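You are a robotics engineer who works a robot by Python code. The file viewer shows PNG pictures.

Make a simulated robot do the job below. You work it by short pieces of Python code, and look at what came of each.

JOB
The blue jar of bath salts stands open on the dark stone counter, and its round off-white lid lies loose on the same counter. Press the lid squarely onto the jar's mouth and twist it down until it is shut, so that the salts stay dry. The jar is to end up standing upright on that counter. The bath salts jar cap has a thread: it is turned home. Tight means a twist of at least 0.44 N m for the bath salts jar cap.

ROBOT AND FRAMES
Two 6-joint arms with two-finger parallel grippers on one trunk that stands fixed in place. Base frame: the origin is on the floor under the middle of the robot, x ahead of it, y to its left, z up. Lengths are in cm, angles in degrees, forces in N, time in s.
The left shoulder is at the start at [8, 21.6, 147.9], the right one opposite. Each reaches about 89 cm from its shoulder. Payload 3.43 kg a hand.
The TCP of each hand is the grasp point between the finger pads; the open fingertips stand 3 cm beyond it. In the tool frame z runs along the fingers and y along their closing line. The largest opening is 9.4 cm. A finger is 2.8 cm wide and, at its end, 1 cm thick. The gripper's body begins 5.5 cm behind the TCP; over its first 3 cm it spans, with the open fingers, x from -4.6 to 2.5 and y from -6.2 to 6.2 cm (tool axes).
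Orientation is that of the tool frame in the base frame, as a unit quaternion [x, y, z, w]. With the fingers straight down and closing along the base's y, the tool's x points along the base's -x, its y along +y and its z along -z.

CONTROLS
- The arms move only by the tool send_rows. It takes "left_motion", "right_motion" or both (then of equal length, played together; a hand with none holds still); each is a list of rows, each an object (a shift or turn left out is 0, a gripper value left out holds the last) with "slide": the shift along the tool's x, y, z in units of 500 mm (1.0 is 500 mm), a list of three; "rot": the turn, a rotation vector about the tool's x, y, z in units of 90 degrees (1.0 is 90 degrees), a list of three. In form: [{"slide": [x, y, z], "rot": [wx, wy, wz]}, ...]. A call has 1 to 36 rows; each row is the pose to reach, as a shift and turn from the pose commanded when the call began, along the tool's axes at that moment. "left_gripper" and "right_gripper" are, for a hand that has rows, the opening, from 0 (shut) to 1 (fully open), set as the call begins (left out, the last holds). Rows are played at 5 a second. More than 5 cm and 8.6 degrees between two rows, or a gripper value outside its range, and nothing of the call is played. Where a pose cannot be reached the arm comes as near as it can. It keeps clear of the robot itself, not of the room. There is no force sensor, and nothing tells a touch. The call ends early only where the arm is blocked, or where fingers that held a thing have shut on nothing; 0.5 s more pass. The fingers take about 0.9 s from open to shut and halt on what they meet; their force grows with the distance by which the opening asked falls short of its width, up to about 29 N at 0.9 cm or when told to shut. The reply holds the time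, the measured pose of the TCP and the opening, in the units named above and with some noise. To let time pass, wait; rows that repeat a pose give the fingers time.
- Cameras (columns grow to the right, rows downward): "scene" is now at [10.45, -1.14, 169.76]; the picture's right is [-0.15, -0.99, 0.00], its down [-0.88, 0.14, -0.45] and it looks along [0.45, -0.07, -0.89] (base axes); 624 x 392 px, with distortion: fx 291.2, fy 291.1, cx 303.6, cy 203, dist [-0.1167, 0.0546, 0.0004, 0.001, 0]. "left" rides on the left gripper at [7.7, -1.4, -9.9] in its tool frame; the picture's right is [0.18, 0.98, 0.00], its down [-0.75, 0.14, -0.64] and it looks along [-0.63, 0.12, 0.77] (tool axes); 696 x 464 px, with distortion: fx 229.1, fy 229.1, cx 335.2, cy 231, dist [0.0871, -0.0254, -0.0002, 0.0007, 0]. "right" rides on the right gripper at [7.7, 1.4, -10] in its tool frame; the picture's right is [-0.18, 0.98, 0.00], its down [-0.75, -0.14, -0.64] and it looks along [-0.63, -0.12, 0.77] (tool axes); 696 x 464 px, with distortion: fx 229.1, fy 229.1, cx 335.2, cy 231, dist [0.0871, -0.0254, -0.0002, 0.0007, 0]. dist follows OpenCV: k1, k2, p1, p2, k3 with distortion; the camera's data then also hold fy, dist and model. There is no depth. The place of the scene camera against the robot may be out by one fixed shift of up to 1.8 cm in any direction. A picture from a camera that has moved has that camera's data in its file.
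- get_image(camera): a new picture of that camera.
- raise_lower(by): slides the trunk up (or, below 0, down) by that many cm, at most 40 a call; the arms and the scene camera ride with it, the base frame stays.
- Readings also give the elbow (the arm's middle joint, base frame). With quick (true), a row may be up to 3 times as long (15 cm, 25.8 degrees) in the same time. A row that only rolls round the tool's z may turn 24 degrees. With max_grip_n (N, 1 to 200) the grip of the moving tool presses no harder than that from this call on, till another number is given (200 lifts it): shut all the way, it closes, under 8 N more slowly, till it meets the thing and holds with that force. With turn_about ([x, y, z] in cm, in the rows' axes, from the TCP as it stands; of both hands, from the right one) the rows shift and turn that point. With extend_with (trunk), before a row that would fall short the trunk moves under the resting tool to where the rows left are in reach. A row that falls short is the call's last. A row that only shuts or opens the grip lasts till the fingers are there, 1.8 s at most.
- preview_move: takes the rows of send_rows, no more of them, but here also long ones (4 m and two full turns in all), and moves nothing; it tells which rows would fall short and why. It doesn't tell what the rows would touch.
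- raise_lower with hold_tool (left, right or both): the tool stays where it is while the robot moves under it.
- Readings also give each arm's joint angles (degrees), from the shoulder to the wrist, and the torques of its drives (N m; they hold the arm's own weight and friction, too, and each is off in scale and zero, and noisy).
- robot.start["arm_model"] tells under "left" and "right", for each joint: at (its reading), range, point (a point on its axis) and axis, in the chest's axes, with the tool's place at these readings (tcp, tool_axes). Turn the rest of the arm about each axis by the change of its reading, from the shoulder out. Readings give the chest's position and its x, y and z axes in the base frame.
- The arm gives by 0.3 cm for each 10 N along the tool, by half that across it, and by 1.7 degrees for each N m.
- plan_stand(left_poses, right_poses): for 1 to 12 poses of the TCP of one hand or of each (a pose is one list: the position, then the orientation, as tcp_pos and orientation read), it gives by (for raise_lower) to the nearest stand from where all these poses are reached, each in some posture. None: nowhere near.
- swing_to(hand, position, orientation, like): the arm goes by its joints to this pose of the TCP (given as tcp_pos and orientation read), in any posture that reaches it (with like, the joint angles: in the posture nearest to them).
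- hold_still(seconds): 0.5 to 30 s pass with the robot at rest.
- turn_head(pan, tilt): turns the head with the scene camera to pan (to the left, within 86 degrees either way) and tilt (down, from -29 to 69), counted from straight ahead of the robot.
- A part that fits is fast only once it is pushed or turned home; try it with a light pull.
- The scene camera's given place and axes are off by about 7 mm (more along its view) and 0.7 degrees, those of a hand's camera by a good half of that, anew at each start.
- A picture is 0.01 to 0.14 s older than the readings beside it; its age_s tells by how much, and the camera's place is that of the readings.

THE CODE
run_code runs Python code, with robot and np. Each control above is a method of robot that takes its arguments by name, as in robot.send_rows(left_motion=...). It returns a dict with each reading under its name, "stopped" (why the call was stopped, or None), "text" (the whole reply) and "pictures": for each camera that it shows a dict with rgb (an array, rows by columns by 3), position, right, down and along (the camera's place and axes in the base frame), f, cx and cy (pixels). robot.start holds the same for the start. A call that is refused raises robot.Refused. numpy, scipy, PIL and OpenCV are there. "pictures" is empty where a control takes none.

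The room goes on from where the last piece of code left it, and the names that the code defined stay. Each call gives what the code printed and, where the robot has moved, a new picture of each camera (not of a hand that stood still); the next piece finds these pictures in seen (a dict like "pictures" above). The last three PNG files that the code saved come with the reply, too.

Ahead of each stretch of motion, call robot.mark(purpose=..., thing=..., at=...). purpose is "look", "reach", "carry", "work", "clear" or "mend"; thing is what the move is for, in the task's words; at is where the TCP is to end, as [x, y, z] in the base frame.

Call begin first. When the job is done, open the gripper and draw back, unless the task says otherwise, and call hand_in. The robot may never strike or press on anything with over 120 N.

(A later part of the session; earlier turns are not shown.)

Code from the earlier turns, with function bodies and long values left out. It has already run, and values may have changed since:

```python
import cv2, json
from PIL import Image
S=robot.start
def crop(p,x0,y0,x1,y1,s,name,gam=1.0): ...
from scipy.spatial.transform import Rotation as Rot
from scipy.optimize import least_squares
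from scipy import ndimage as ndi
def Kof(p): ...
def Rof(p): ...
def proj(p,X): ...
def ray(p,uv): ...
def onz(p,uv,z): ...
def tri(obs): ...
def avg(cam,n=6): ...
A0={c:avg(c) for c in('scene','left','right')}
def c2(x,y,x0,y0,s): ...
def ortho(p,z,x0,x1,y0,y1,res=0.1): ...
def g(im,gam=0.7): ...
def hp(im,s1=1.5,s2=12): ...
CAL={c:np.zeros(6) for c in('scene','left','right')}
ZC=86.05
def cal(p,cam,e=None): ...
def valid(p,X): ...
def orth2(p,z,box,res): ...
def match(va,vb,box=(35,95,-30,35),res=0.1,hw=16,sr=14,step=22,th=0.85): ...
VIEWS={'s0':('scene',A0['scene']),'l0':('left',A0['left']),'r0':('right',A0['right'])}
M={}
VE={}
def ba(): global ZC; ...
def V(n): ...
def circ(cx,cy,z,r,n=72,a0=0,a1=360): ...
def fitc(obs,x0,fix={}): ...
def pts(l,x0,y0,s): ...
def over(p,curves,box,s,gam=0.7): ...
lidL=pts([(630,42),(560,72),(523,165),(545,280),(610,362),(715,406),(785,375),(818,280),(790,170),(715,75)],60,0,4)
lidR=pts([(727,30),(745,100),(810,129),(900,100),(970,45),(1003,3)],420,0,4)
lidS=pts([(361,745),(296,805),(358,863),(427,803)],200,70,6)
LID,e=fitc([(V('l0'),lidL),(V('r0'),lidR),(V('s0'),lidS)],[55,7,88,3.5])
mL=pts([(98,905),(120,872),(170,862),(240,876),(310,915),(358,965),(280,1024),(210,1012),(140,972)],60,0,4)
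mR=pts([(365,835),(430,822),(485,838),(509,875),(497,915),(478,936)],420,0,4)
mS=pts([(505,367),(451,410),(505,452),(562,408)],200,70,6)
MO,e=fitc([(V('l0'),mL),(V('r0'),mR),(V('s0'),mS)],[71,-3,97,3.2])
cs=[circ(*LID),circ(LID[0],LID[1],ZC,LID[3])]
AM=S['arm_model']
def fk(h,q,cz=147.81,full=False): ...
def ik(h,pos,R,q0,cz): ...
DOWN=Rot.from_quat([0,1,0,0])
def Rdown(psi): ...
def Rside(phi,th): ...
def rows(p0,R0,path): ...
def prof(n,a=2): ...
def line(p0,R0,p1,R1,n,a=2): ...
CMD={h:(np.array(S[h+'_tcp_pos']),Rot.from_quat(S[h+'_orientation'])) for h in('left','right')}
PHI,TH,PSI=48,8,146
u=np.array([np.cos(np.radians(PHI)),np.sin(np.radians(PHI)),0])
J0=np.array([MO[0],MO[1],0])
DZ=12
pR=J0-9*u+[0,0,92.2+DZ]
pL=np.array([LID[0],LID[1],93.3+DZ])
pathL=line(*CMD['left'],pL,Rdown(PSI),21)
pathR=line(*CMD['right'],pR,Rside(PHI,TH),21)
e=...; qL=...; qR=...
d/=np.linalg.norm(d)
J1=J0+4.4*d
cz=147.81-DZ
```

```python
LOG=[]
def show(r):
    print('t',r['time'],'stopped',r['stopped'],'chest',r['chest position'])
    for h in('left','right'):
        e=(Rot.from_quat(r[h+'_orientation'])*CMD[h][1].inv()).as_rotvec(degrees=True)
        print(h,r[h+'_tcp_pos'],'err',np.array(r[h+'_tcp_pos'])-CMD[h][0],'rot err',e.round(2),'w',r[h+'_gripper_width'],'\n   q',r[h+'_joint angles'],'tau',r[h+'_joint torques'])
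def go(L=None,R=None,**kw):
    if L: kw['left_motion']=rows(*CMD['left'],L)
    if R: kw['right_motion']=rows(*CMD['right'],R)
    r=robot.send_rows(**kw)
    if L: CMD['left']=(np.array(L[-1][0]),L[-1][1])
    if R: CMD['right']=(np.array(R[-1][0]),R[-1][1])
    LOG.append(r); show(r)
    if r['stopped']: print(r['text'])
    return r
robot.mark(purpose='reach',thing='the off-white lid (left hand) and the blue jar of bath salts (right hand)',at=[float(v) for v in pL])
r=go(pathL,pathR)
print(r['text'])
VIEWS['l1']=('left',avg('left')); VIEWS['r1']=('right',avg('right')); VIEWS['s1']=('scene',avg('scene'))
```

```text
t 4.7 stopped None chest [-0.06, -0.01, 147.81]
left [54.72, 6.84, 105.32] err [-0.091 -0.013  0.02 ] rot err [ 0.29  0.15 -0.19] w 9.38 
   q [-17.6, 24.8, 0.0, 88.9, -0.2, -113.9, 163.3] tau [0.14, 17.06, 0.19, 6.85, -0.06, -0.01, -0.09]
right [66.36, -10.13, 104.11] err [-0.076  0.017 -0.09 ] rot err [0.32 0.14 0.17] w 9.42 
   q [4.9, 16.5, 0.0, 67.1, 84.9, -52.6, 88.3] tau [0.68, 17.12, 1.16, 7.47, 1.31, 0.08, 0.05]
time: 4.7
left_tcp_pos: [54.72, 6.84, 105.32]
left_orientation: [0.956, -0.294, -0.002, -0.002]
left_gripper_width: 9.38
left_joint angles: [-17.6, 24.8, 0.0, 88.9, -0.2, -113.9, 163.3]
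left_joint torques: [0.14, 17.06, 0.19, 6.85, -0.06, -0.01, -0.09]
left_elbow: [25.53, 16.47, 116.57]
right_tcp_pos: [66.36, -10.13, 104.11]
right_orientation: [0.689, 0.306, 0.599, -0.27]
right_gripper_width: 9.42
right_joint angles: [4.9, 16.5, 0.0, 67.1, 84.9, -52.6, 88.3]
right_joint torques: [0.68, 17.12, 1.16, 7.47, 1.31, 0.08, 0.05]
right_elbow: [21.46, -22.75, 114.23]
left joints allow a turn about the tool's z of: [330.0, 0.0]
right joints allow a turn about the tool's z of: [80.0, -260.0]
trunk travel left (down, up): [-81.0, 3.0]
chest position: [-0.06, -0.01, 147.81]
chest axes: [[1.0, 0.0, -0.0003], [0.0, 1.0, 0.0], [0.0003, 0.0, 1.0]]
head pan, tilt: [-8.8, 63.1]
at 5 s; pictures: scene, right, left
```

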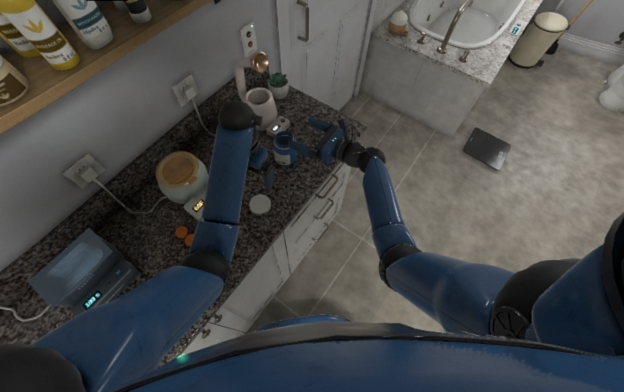

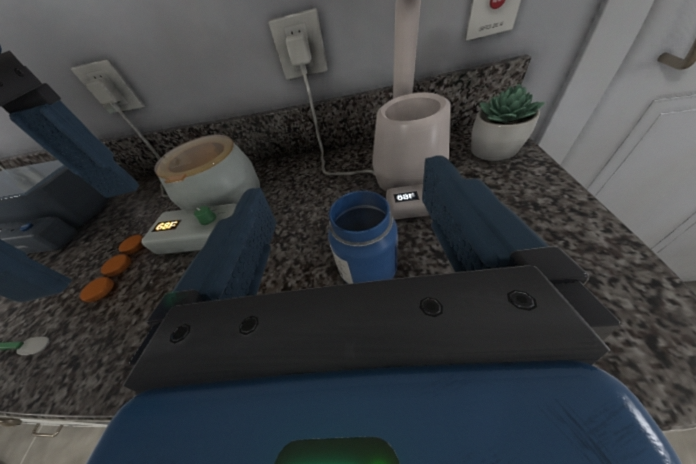

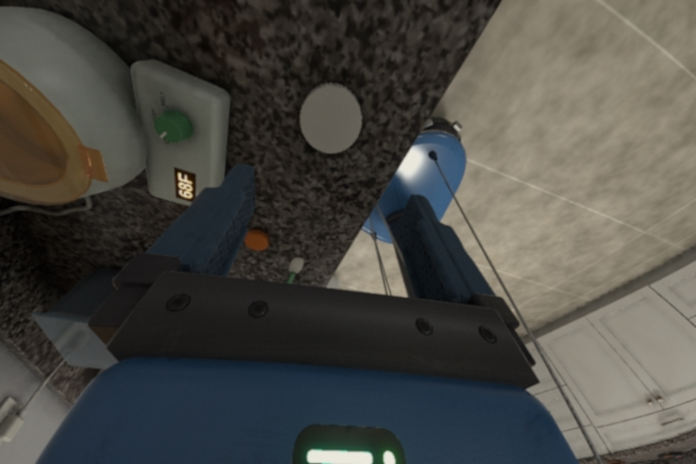

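```python
for pr in[('l1','l0'),('l1','r0'),('l1','s1'),('r1','r0'),('r1','l0'),('r1','s0')]:
    M[pr]=match(*pr); print(pr,len(M[pr]))
ba()
def blob_edge(p,c0,rmax,n=48):
    a=p['rgb'].astype(float).mean(2); out=[]
    for t in np.linspace(0,2*np.pi,n,endpoint=False):
        rr=np.arange(0,rmax,.1); v=ndi.map_coordinates(a,[c0[1]+rr*np.sin(t),c0[0]+rr*np.cos(t)],order=3,mode='nearest')
        k=np.argmax(v<v[:50].mean()*0.8); gq=np.gradient(v); lo=max(k-15,0); k=lo+np.argmin(gq[lo:k+15])
        out.append([c0[0]+rr[k]*np.cos(t),c0[1]+rr[k]*np.sin(t)])
    return np.array(out)
lidL1=blob_edge(V('l1'),(331,118),50)
LID,e=fitc([(V('l0'),lidL),(V('r0'),lidR),(V('l1'),lidL1[::3])],LID);print('lid',LID,e)
MO,e=fitc([(V('l0'),mL),(V('r0'),mR),(V('s0'),mS)],MO);print('mouth',MO,e)
cs=[circ(*MO),circ(MO[0],MO[1],MO[2]-1.6,3.5),circ(MO[0],MO[1],93,3.9),circ(MO[0],MO[1],ZC+.3,3.9)]
Image.fromarray(np.hstack([over(V('r1'),cs,(310,180,420,290),7),over(V('l1'),[circ(*LID),circ(LID[0],LID[1],ZC,LID[3])],(276,63,386,173),7)])).save('a.png')
crop(V('s1'),200,80,400,230,6,'b.png',0.6)
```

```text
('l1', 'l0') 31
('l1', 'r0') 16
('l1', 's1') 25
('r1', 'r0') 78
('r1', 'l0') 63
('r1', 's0') 72
l0 r0 133 med err 0.009
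l0 s0 30 med err 0.024
r0 s0 108 med err 0.02
l1 l0 31 med err 0.013
l1 r0 16 med err 0.014
l1 s1 25 med err 0.018
r1 r0 78 med err 0.016
r1 l0 63 med err 0.018
r1 s0 72 med err 0.02
scene [-0.483 -0.656 -1.417 -0.014 -0.041  0.334] sd [0.094 0.101 0.15  0.069 0.068 0.078]
left [ 0.277 -0.14   0.033 -0.17  -0.041  0.088] sd [0.036 0.051 0.056 0.058 0.065 0.069]
right [-0.478 -0.048  0.546  0.268  0.04  -0.094] sd [0.033 0.024 0.071 0.045 0.043 0.064]
ZC 85.10733043015084 0.059261612868921745
lid [55.006  6.975 86.541  3.561] 0.05162487426261536
mouth [73.134 -3.624 96.017  3.088] 0.06988343367676467
at 5 s; pictures: a.png, b.png
```

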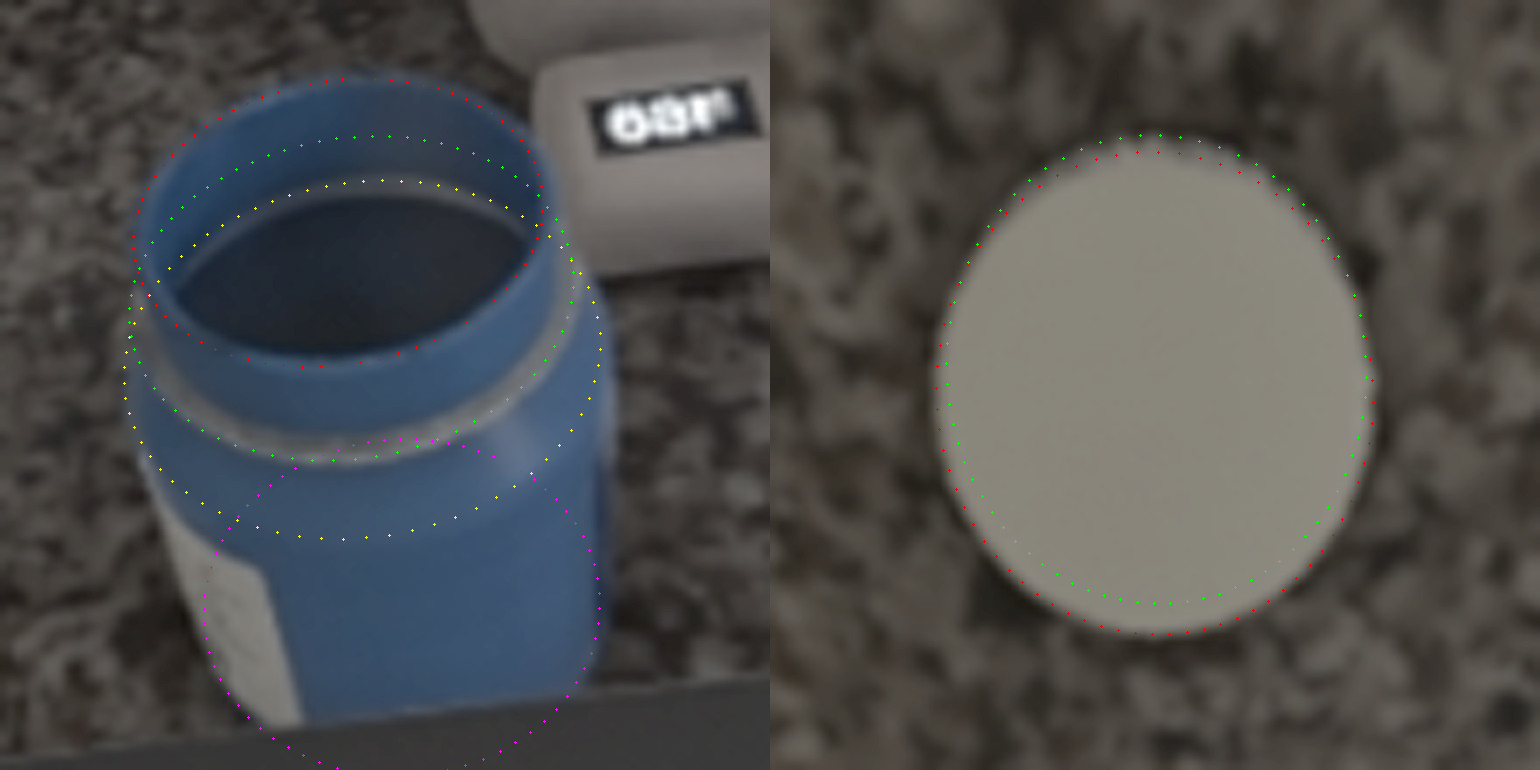

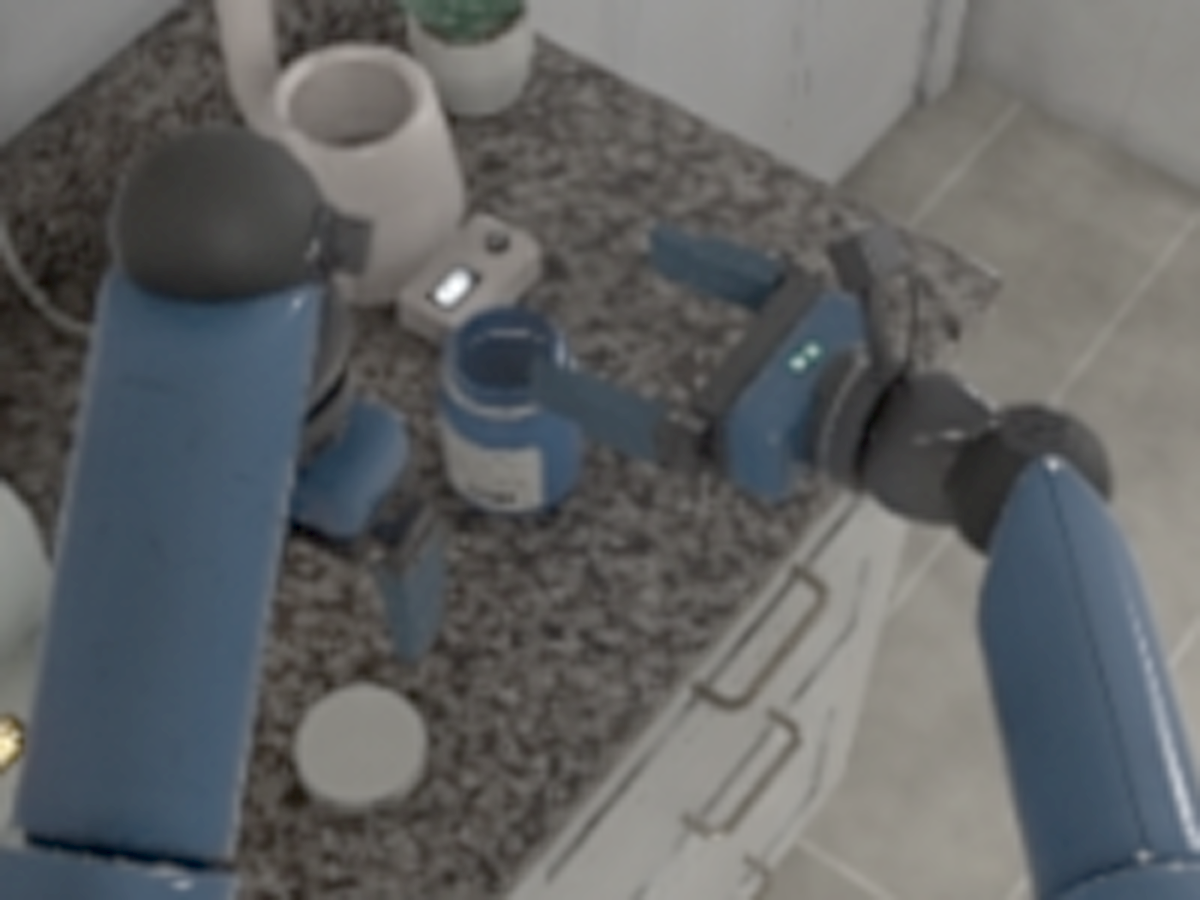

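```python
crop(VIEWS['r0'][1],140,140,560,350,3.5,'a.png',0.55)
crop(VIEWS['l1'][1],140,140,560,350,3.5,'b.png',0.55)
crop(VIEWS['r1'][1],0,40,200,320,4,'c.png',0.55)
def toolcam(n,r):
    h=VIEWS[n][0]; p=V(n); R=Rot.from_quat(r[h+'_orientation']).inv(); q=dict(p)
    q['position']=R.apply(p['position']-np.array(r[h+'_tcp_pos']))
    for k in('right','down','along'): q[k]=R.apply(p[k])
    return q
for n,rr in(('l0',S),('l1',LOG[0]),('r0',S),('r1',LOG[0])):
    q=toolcam(n,rr); print(n,q['position'],q['along'])
```

```text
l0 [ 7.92  -1.194 -9.792] [-0.628  0.118  0.769]
l1 [ 7.84  -1.144 -9.782] [-0.631  0.121  0.766]
r0 [ 7.488  0.817 -9.544] [-0.635 -0.12   0.763]
r1 [ 7.526  1.023 -9.599] [-0.637 -0.118  0.761]
at 5 s; pictures: a.png, b.png, c.png
```

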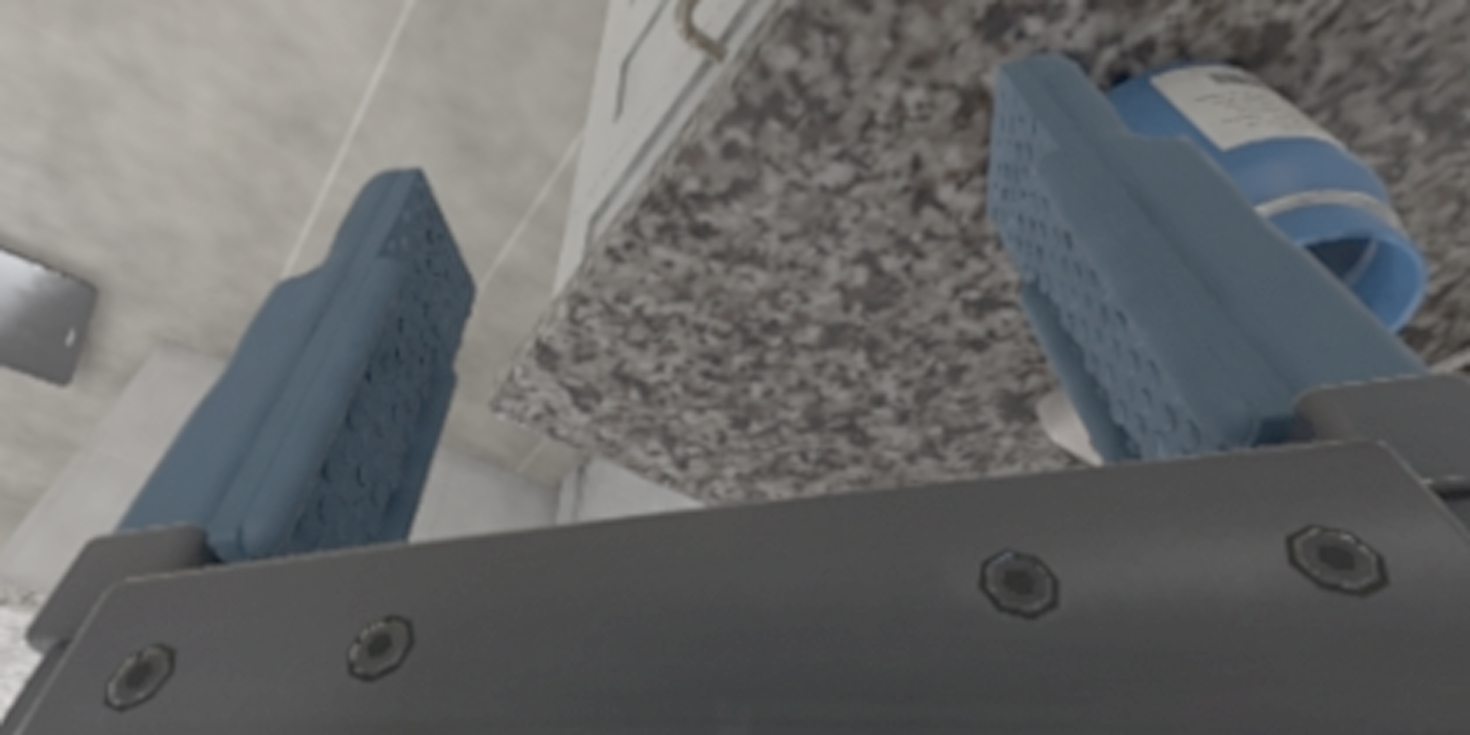

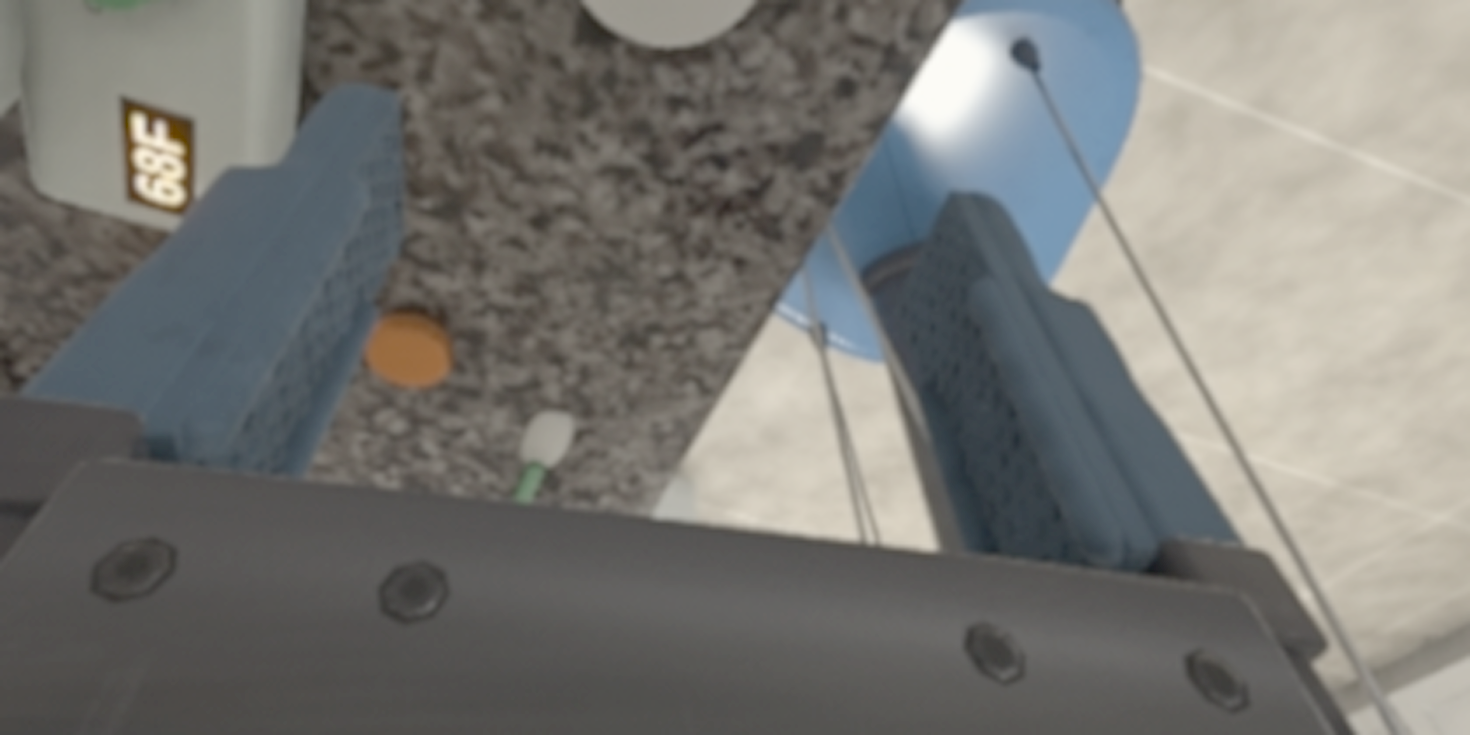

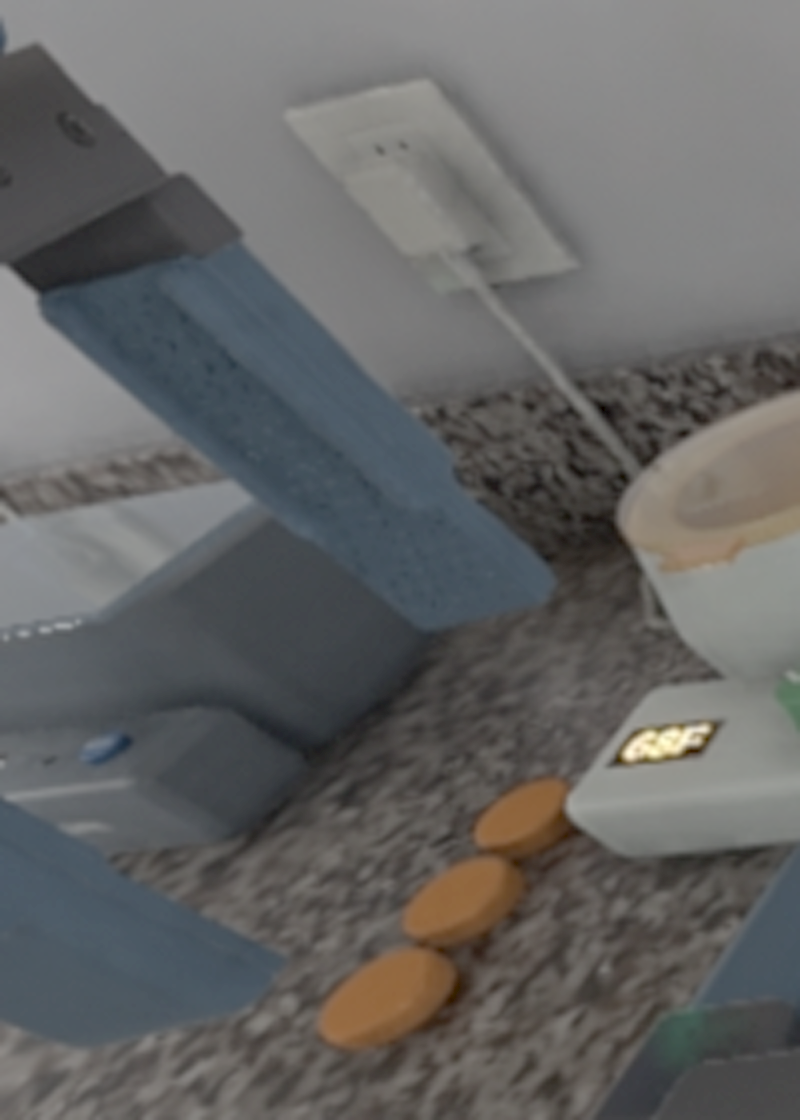

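```python
FR={'tip-':(418,169),'tip+':(997,67),'tipb-':(474,292),'tipb+':(990,212),'s--':(140,677),'s-':(380,647),'s+':(1019,583),'s++':(1337,560)}
FL={'tip-':(400,93),'tip+':(951,192),'tipb-':(403,240),'tipb+':(895,312),'s--':(133,569),'s-':(414,591),'s+':(995,653),'s++':(1217,680)}
FR={k:c2(*v,140,140,3.5) for k,v in FR.items()}; FL={k:c2(*v,140,140,3.5) for k,v in FL.items()}
for n,rr,F in(('l0',S,FL),('l1',LOG[0],FL),('r0',S,FR),('r1',LOG[0],FR)):
    q=toolcam(n,rr); o=q['position']; out=[]
    for k,y in(('tip-',-4.7),('tip+',4.7),('tipb-',-4.7),('tipb+',4.7)):
        d=ray(q,F[k])[0]; out.append(o+d*(y-o[1])/d[1])
    print(n,*[x.round(2) for x in out])
    out=[]
    for k in('s--','s-','s+','s++'):
        d=ray(q,F[k])[0]; out.append(o+d*(2.0-o[0])/d[0])
    print('   ',*[x.round(2) for x in out])
for k in FL: print(k,tri([(toolcam('l1',LOG[0]),FL[k]),(toolcam('r1',LOG[0]),FR[k])]))
```

```text
l0 [ 1.54 -4.7   2.72] [1.6  4.7  2.47] [-1.2  -4.7   2.48] [-1.13  4.7   2.47]
    [ 2.   -4.16 -6.3 ] [ 2.   -2.2  -6.29] [ 2.    2.55 -6.3 ] [ 2.    4.51 -6.29]
l1 [ 1.24 -4.7   3.05] [1.58 4.7  2.26] [-1.58 -4.7   2.79] [-1.11  4.7   2.23]
    [ 2.   -4.05 -6.36] [ 2.   -2.12 -6.36] [ 2.    2.56 -6.37] [ 2.    4.49 -6.37]
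r0 [ 1.73 -4.7   2.16] [1.35 4.7  2.95] [-0.85 -4.7   2.13] [-1.26  4.7   2.74]
    [ 2.   -4.57 -6.35] [ 2.   -2.61 -6.34] [ 2.    2.18 -6.34] [ 2.    4.15 -6.34]
r1 [ 1.48 -4.7   2.59] [1.71 4.7  2.12] [-1.2  -4.7   2.55] [-0.75  4.7   1.92]
    [ 2.   -4.39 -6.39] [ 2.   -2.42 -6.39] [ 2.   2.4 -6.4] [ 2.    4.37 -6.41]
tip- (array([ 1.805, -4.394,  1.942]), [array([ 0., -0.]), array([0., 0.])])
tip+ (array([1.475, 4.826, 2.519]), [array([ 0.2, -0.5]), array([-0. ,  0.6])])
tipb- (array([-0.817, -4.423,  1.894]), [array([ 0.3, -1.2]), array([0. , 1.2])])
tipb+ (array([-1.526,  5.016,  2.898]), [array([ 0.3, -0.8]), array([-0.,  1.])])
s-- (array([ 2.723, -3.687, -6.796]), [array([-0.2,  0.5]), array([ 0.1, -0.5])])
s- (array([ 2.663, -2.008, -6.76 ]), [array([-0.1,  0.5]), array([ 0. , -0.5])])
s+ (array([ 2.418,  2.295, -6.629]), [array([0. , 0.4]), array([-0.1, -0.5])])
s++ (array([ 2.289,  4.204, -6.557]), [array([0.1, 0.7]), array([-0.3, -0.8])])
at 5 s; pictures: none, as the robot has not moved
```

```python
RD={'l0':S,'r0':S,'l1':LOG[0],'r1':LOG[0]}
def mount(h):
    qs=[]
    for n,r in RD.items():
        if VIEWS[n][0]!=h: continue
        p=VIEWS[n][1]; R=Rot.from_quat(r[h+'_orientation']).inv()
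        qs.append([R.apply(p['position']-np.array(r[h+'_tcp_pos']))]+[R.apply(p[k]) for k in('right','down','along')])
    m=np.mean(qs,0); q=dict(p); q['position'],q['right'],q['down'],q['along']=m
    return q,np.std(qs,0)[0]
MT={h:mount(h)[0] for h in('left','right')}
print([ (MT[h]['position'],mount(h)[1]) for h in MT])
def vcam(n,e,v):
    c,p=VIEWS[n]; q=cal(p,c,e)
    o=np.array(RD[n][c+'_tcp_pos']) if n in RD else q['position']
    R=Rot.from_rotvec(np.radians(v[3:])); q['position']=o+R.apply(q['position']-o)+v[:3]
    for k in('right','down','along'): q[k]=R.apply(q[k])
    return q
GEO=np.array([1.36,2.7,2.2,-6.4,2.3,4.2])
def ba(sp=.05,sr=.13):
    global ZC,GEO
    names=list(VIEWS)
    def unpack(x): 
        return {'scene':x[0:6],'left':x[6:12],'right':x[12:18]},x[18],x[19:25],{n:x[25+6*i:31+6*i] for i,n in enumerate(names)}
    def res(x,rep=False):
        E,z,G,Vv=unpack(x); out=[]
        Q={n:vcam(n,E[VIEWS[n][0]],Vv[n]) for n in names}
        for (a,b),m in M.items():
            if len(m)==0: continue
            d=(onz(Q[a],m[:,:2],z)-onz(Q[b],m[:,2:],z))[:,:2]
            if rep: print(a,b,len(m),np.median(np.linalg.norm(d,axis=1)).round(3),end='; ')
            d=d.ravel()/(0.05 if 's' in(a[0],b[0]) else 0.025)
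            out.append(np.sign(d)*np.sqrt(2*np.log1p(d*d/2)))
        X=np.array([[G[0],-4.7,G[1]],[G[0],4.7,G[1]],[-G[0],-4.7,G[1]],[-G[0],4.7,G[1]],[G[2],-G[5],G[3]],[G[2],-G[4],G[3]],[G[2],G[4],G[3]],[G[2],G[5],G[3]]])
        for h,F in(('left',FL),('right',FR)):
            d=proj(cal(MT[h],h,E[h]),X)-np.array(list(F.values()))
            if rep: print('\n',h,d.round(1).ravel())
            out.append((d/np.array([1,1,2,2,.5,.5,.5,.5])[:,None]).ravel())
        out+= [E['scene']/np.array([1,1,1.2,.45,.45,.45]),E['left']/.25,E['right']/.25,[(G[1]-2.85)/.2]]
        out+= [Vv[n]/np.array([sp]*3+[sr]*3) for n in names]
        return np.concatenate(out)
    x0=np.r_[CAL['scene'],CAL['left'],CAL['right'],ZC,GEO,np.concatenate([VE.get(n,np.zeros(6)) for n in names])]
    s=least_squares(res,x0,max_nfev=60)
    E,z,GEO,Vv=unpack(s.x); CAL.update(E); ZC=z; VE.update(Vv); res(s.x,True)
    sd=np.sqrt(np.diag(np.linalg.inv(s.jac.T@s.jac)))
    for i,c in enumerate(E): print(c,E[c],'sd',sd[6*i:6*i+6])
    print('ZC',z,sd[18],'GEO',GEO)
    for n in names: print(n,VE[n])
def V(n): return vcam(n,CAL[VIEWS[n][0]],VE.get(n,np.zeros(6)))
VE.clear(); ba()
LID,e=fitc([(V('l0'),lidL),(V('r0'),lidR),(V('l1'),lidL1[::3])],LID);print('lid',LID,e)
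mR1=pts([(135,240),(165,160),(250,95),(360,73),(470,100),(535,160),(552,215),(510,295),(420,350),(320,368),(220,352),(155,305)],310,180,7)
MO,e=fitc([(V('l0'),mL),(V('r0'),mR),(V('r1'),mR1)],MO);print('mouth',MO,e)
for rr in (S,LOG[0]):
  for h in('left','right'):
    p,R=fk(h,rr[h+'_joint angles']); print(h,p-rr[h+'_tcp_pos'],(R*Rot.from_quat(rr[h+'_orientation']).inv()).as_rotvec(degrees=True))
J0=np.array([MO[0],MO[1],0]); d=np.array([7.96,21.56,0])-J0; print(np.linalg.norm(d)); d/=np.linalg.norm(d)
for mv in(4.4,7,10):
    J1=J0+mv*d
    print(mv,robot.plan_stand(left_poses=[[J1[0],J1[1],z]+list(Rdown(PSI).as_quat()) for z in(97.3,101)],right_poses=[list(J1-u+[0,0,90])+list(Rside(PHI,TH).as_quat())]*2)['text'])
```

```text
[(array([ 7.744, -1.426, -9.902]), array([0.036, 0.024, 0.002])), (array([  7.73 ,   1.451, -10.023]), array([0.01 , 0.111, 0.003]))]
l0 r0 133 0.009; l0 s0 30 0.022; r0 s0 108 0.02; l1 l0 31 0.014; l1 r0 16 0.014; l1 s1 25 0.015; r1 r0 78 0.015; r1 l0 63 0.017; r1 s0 72 0.02; 
 left [ 0.2  0.8 -0.7 -0.3  1.2  0.1 -1.1  0.5 -0.1  0.  -0.1  0.1  0.  -0.2  0.   0. ]

 right [ 1.2 -0.3 -0.3  0.   2.1  1.5 -1.6  2.5 -0.1 -0.   0.1  0.1  0.   0.1 -0.2 -0.2]
scene [-0.494 -0.753 -1.142  0.003 -0.031  0.375] sd [0.105 0.099 0.161 0.102 0.104 0.114]
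left [ 0.172 -0.137  0.08  -0.189 -0.131  0.111] sd [0.033 0.035 0.053 0.091 0.096 0.076]
right [-0.456 -0.038  0.683  0.254  0.031 -0.052] sd [0.025 0.034 0.056 0.083 0.079 0.071]
ZC 85.12673199884819 0.06327552360906266 GEO [ 1.424  2.662  2.43  -6.577  2.17   3.955]
s0 [ 0.004  0.001 -0.001 -0.008  0.     0.014]
l0 [ 0.01   0.025 -0.027 -0.064 -0.011 -0.07 ]
r0 [ 0.012  0.051 -0.008  0.038  0.089 -0.024]
l1 [ 0.019 -0.061 -0.029 -0.088 -0.008  0.06 ]
r1 [-0.041 -0.016  0.062 -0.099  0.083  0.054]
s1 [-0.003  0.     0.003 -0.009  0.003  0.013]
lid [55.059  6.957 86.559  3.551] 0.0509824138622936
mouth [73.209 -3.591 95.982  3.133] 0.052999148522794255
left [-0.054  0.067 -0.005] [ 0.001 -0.007  0.001]
right [-0.039 -0.076  0.027] [-0.    -0.013  0.001]
left [ 0.017 -0.04   0.043] [-0.049 -0.024 -0.029]
right [-0.02  -0.155 -0.009] [-0.053  0.032 -0.079]
69.92859812044551
4.4 by: None
7 by: -20.0
10 by: -10.0
at 5 s; pictures: scene
```

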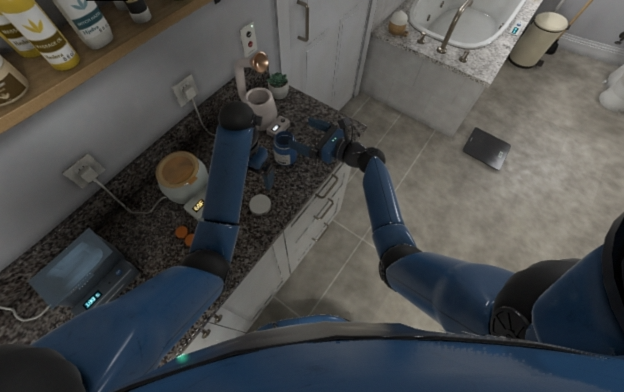

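```python
for hd in(58,59,60,61,62,63,64,65):
    p=np.array([7.96,21.56,0])-hd*d+[0,0,111.5]
    t=robot.preview_move(left_motion=rows(*CMD['left'],line(*CMD['left'],p,Rdown(PSI),8)))['text']
    print(hd,ik('left',p,Rdown(PSI),qL,147.81)[0].round(0),t)
for hd,z in((65.4,111.5),(65.4,113),(65.4,116),(66,116)):
    p=np.array([7.96,21.56,0])-hd*d+[0,0,z]
    t=robot.preview_move(left_motion=rows(*CMD['left'],line(*CMD['left'],p,Rdown(PSI),8)))['text']
    print(hd,z,ik('left',p,Rdown(PSI),qL,147.81)[0].round(0),t)
```

```text
58 [ -21.   42.    0.   70.    0. -112.  167.] every row is in reach
59 [ -21.   44.    0.   66.    0. -110.  167.] every row is in reach
60 [ -21.   46.    0.   62.    0. -109.  167.] every row is in reach
61 [ -21.   48.    0.   58.    0. -107.  167.] every row is in reach
62 [ -21.   51.    0.   54.    0. -104.  167.] every row is in reach
63 [ -21.   53.    0.   49.    0. -102.  167.] every row is in reach
64 [-21.  56.   0.  43.   0. -99. 167.] every row is in reach
65 [-21.  59.   0.  36.   0. -96. 167.] every row is in reach
65.4 111.5 [-21.  61.   0.  33.   0. -94. 167.] every row is in reach
65.4 113 [-21.  61.   0.  36.   0. -97. 167.] every row is in reach
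65.4 116 [ -21.   61.    0.   40.    0. -102.  167.] every row is in reach
66 116 [-21.  63.   0.  36.   0. -99. 167.] every row is in reach
at 5 s; pictures: scene
```

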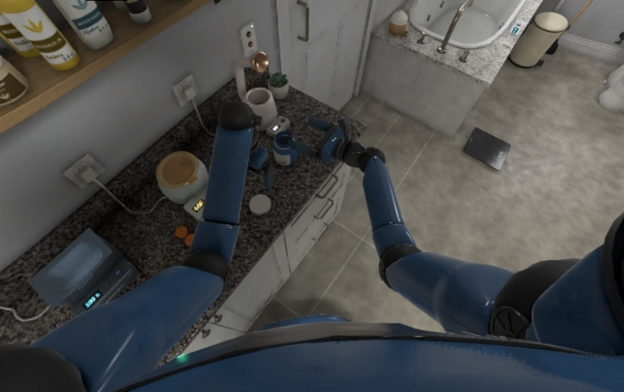

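```python
DZ=14
robot.mark(purpose='reach',thing='the off-white lid (left hand) and the blue jar of bath salts (right hand)',at=[float(v) for v in pL-[0,0,DZ]])
r=robot.raise_lower(by=-DZ); LOG.append(r)
for h in CMD: CMD[h]=(CMD[h][0]-[0,0,DZ],CMD[h][1])
show(r)
def snap(k,r,cams=('left','right','scene')):
    for c in cams:
        n=c[0]+str(k); VIEWS[n]=(c,avg(c))
        if c!='scene': RD[n]=r
snap(2,r)
```

```text
t 7.0 stopped None chest [0.0, 0.02, 133.8]
left [54.75, 6.8, 91.32] err [-0.061 -0.053  0.02 ] rot err [ 0.4   0.12 -0.33] w 9.38 
   q [-17.5, 24.8, 0.0, 89.0, -0.2, -114.0, 163.2] tau [0.09, 16.18, 0.31, 7.02, -0.12, 0.07, -0.04]
right [66.37, -10.25, 90.1] err [-0.066 -0.103 -0.1  ] rot err [0.17 0.07 0.18] w 9.42 
   q [4.8, 16.5, 0.0, 67.3, 84.8, -52.6, 88.4] tau [1.14, 15.98, 0.81, 7.23, 1.3, 0.09, 0.06]
at 7 s; pictures: scene, right, left
```

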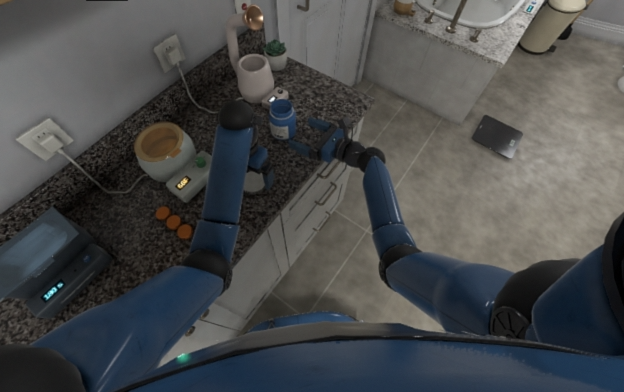

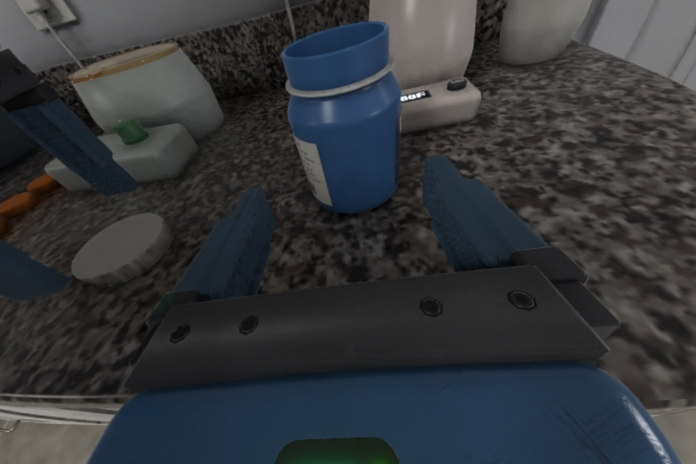

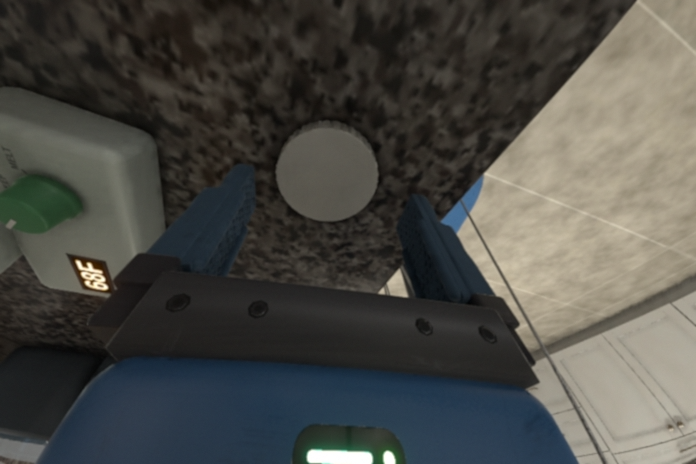

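```python
for pr in[('l2','l0'),('l2','l1'),('l2','r0'),('l2','r2'),('r2','r1'),('r2','r0'),('r2','l0'),('s2','s0'),('r2','s2')]:
    M[pr]=match(*pr,step=28)
ba()
LID,e=fitc([(V('l0'),lidL),(V('r0'),lidR),(V('l1'),lidL1[::3])],LID);print('lid',LID,e)
MO,e=fitc([(V('l0'),mL),(V('r0'),mR),(V('r1'),mR1)],MO);print('mouth',MO,e)
cs=[circ(*MO),circ(MO[0],MO[1],MO[2]-1.7,3.5),circ(MO[0],MO[1],92,4.0),circ(MO[0],MO[1],ZC+.5,4.0)]
Image.fromarray(over(V('r2'),cs,(250,0,440,230),5)).save('a.png')
cs=[circ(*LID),circ(LID[0],LID[1],ZC,LID[3])]
Image.fromarray(np.hstack([over(V('r2'),cs,(60,185,190,315),6),over(V('l2'),cs,(262,105,392,235),6)])).save('b.png')
```

```text
l0 r0 133 0.009; l0 s0 30 0.024; r0 s0 108 0.02; l1 l0 31 0.014; l1 r0 16 0.015; l1 s1 25 0.016; r1 r0 78 0.017; r1 l0 63 0.017; r1 s0 72 0.02; l2 l0 6 0.012; l2 l1 25 0.012; l2 r0 5 0.006; l2 r2 9 0.017; r2 r1 30 0.012; r2 r0 47 0.011; r2 l0 32 0.011; s2 s0 52 0.023; r2 s2 29 0.02; 
 left [-0.1  0.8 -1.1 -0.3  0.9  0.3 -1.6  0.7 -0.1  0.  -0.1  0.1  0.  -0.2  0.   0.1]

 right [ 1.7 -0.3 -0.1  0.   2.6  1.6 -1.4  2.7 -0.1 -0.   0.1  0.1  0.   0.1 -0.2 -0.1]
scene [-0.511 -0.639 -1.313 -0.031 -0.044  0.368] sd [0.087 0.079 0.13  0.084 0.086 0.095]
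left [ 0.198 -0.153  0.065 -0.152 -0.115  0.116] sd [0.029 0.029 0.043 0.079 0.087 0.07 ]
right [-0.474 -0.058  0.661  0.314  0.041 -0.058] sd [0.022 0.028 0.046 0.07  0.067 0.065]
ZC 85.02569493340833 0.045661971065106374 GEO [ 1.435  2.667  2.543 -6.634  2.134  3.89 ]
s0 [ 0.013 -0.02   0.012  0.011  0.003  0.009]
l0 [ 0.016  0.066 -0.042 -0.045  0.009 -0.074]
r0 [ 0.014  0.033 -0.036  0.049  0.119 -0.039]
l1 [ 0.033 -0.029 -0.05  -0.054 -0.049  0.041]
r1 [-0.003 -0.065  0.018 -0.057  0.033  0.027]
s1 [-0.004  0.001  0.006 -0.002 -0.003  0.003]
l2 [-0.01  -0.045  0.046 -0.004  0.051  0.019]
r2 [-0.05   0.038  0.062 -0.082  0.076  0.084]
s2 [-0.009  0.02  -0.015 -0.026 -0.     0.014]
lid [55.063  6.993 86.461  3.561] 0.05114924589976379
mouth [73.266 -3.591 95.911  3.144] 0.053230295087897846
at 7 s; pictures: a.png, b.png
```

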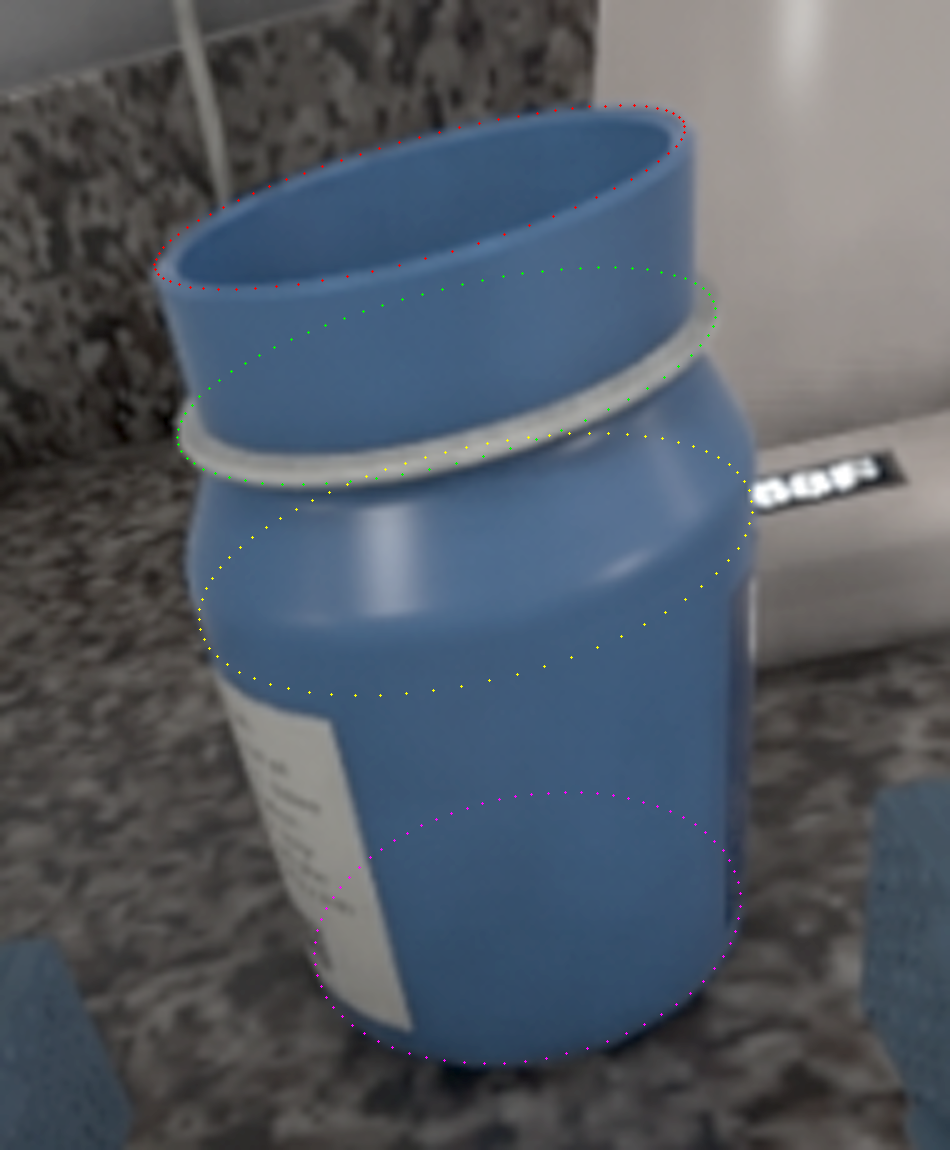

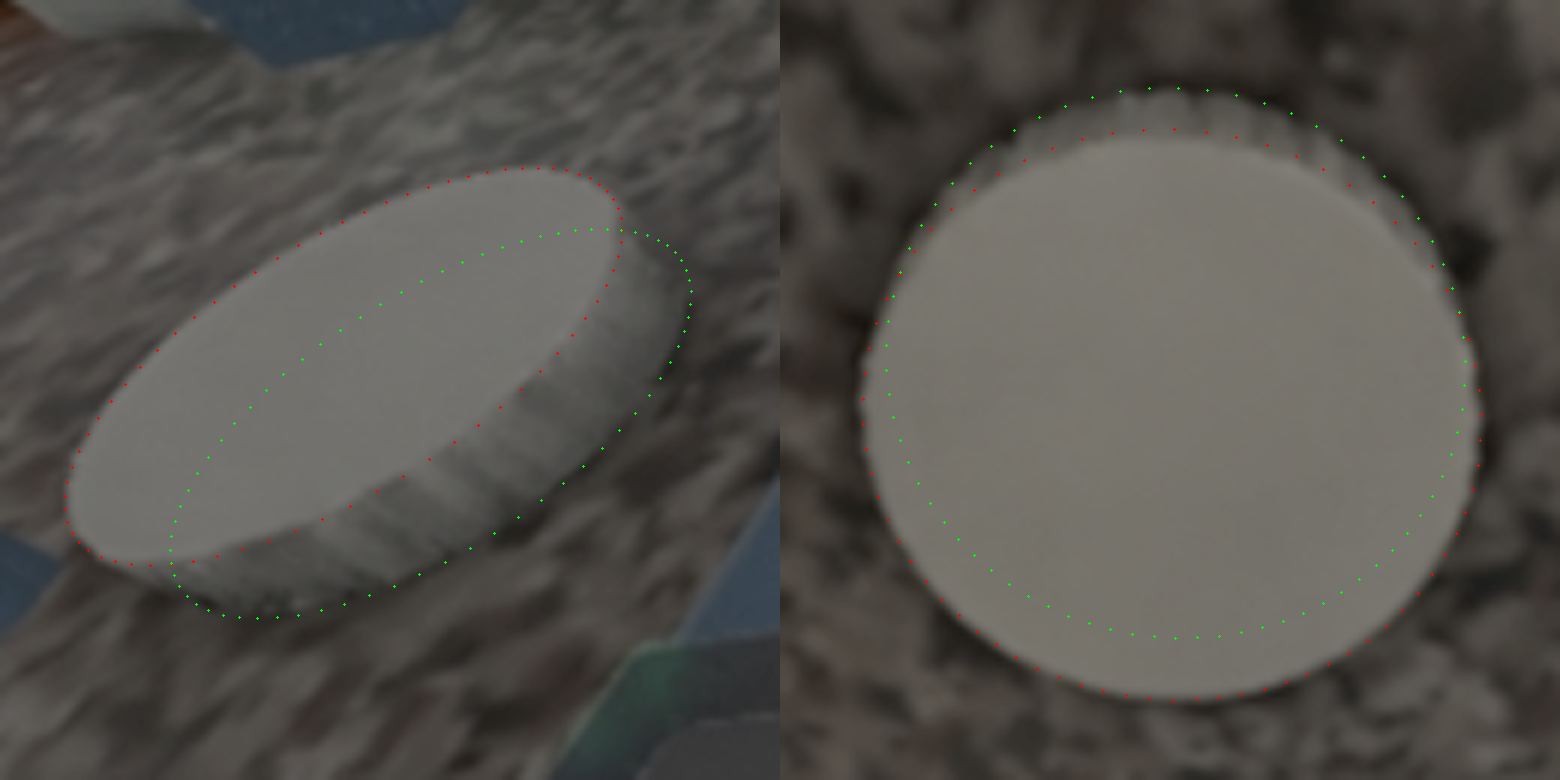

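```python
J0=np.array([73.28,-3.60,0])
gR=J0-0.8*u+[0.06,0.05,90.1]; gL=np.array([55.11,7.07,88.2])
robot.mark(purpose='reach',thing='the off-white lid (left hand) and the blue jar of bath salts (right hand)',at=[float(v) for v in gL])
r=go(line(*CMD['left'],gL,Rdown(PSI),9),line(*CMD['right'],gR,Rside(PHI,TH),9))
snap(3,r,('left','right'))
cs=[circ(*MO),circ(MO[0],MO[1],MO[2]-1.7,3.5),circ(MO[0],MO[1],92,4.0),circ(*LID),circ(LID[0],LID[1],ZC,LID[3])]
Image.fromarray(over(V('r3'),cs,(0,0,696,464),2)).save('a.png')
Image.fromarray(over(V('l3'),cs[3:],(200,100,460,300),5)).save('b.png')
```

```text
t 9.2 stopped None chest [0.03, 0.03, 133.8]
left [55.12, 7.07, 88.3] err [0.01 0.   0.1 ] rot err [ 0.4   0.12 -0.33] w 9.38 
   q [-17.2, 23.8, 0.0, 84.8, -0.2, -108.9, 162.8] tau [0.11, 16.61, 0.25, 7.54, -0.09, -0.06, -0.05]
right [72.72, -4.28, 89.92] err [-0.085 -0.135 -0.18 ] rot err [0.27 0.02 0.07] w 9.42 
   q [-2.4, 30.2, 0.0, 45.2, 93.3, -45.2, 77.5] tau [1.42, 21.04, 1.43, 6.81, 1.19, -0.23, -0.02]
at 9 s; pictures: scene, right, left, a.png, b.png
```

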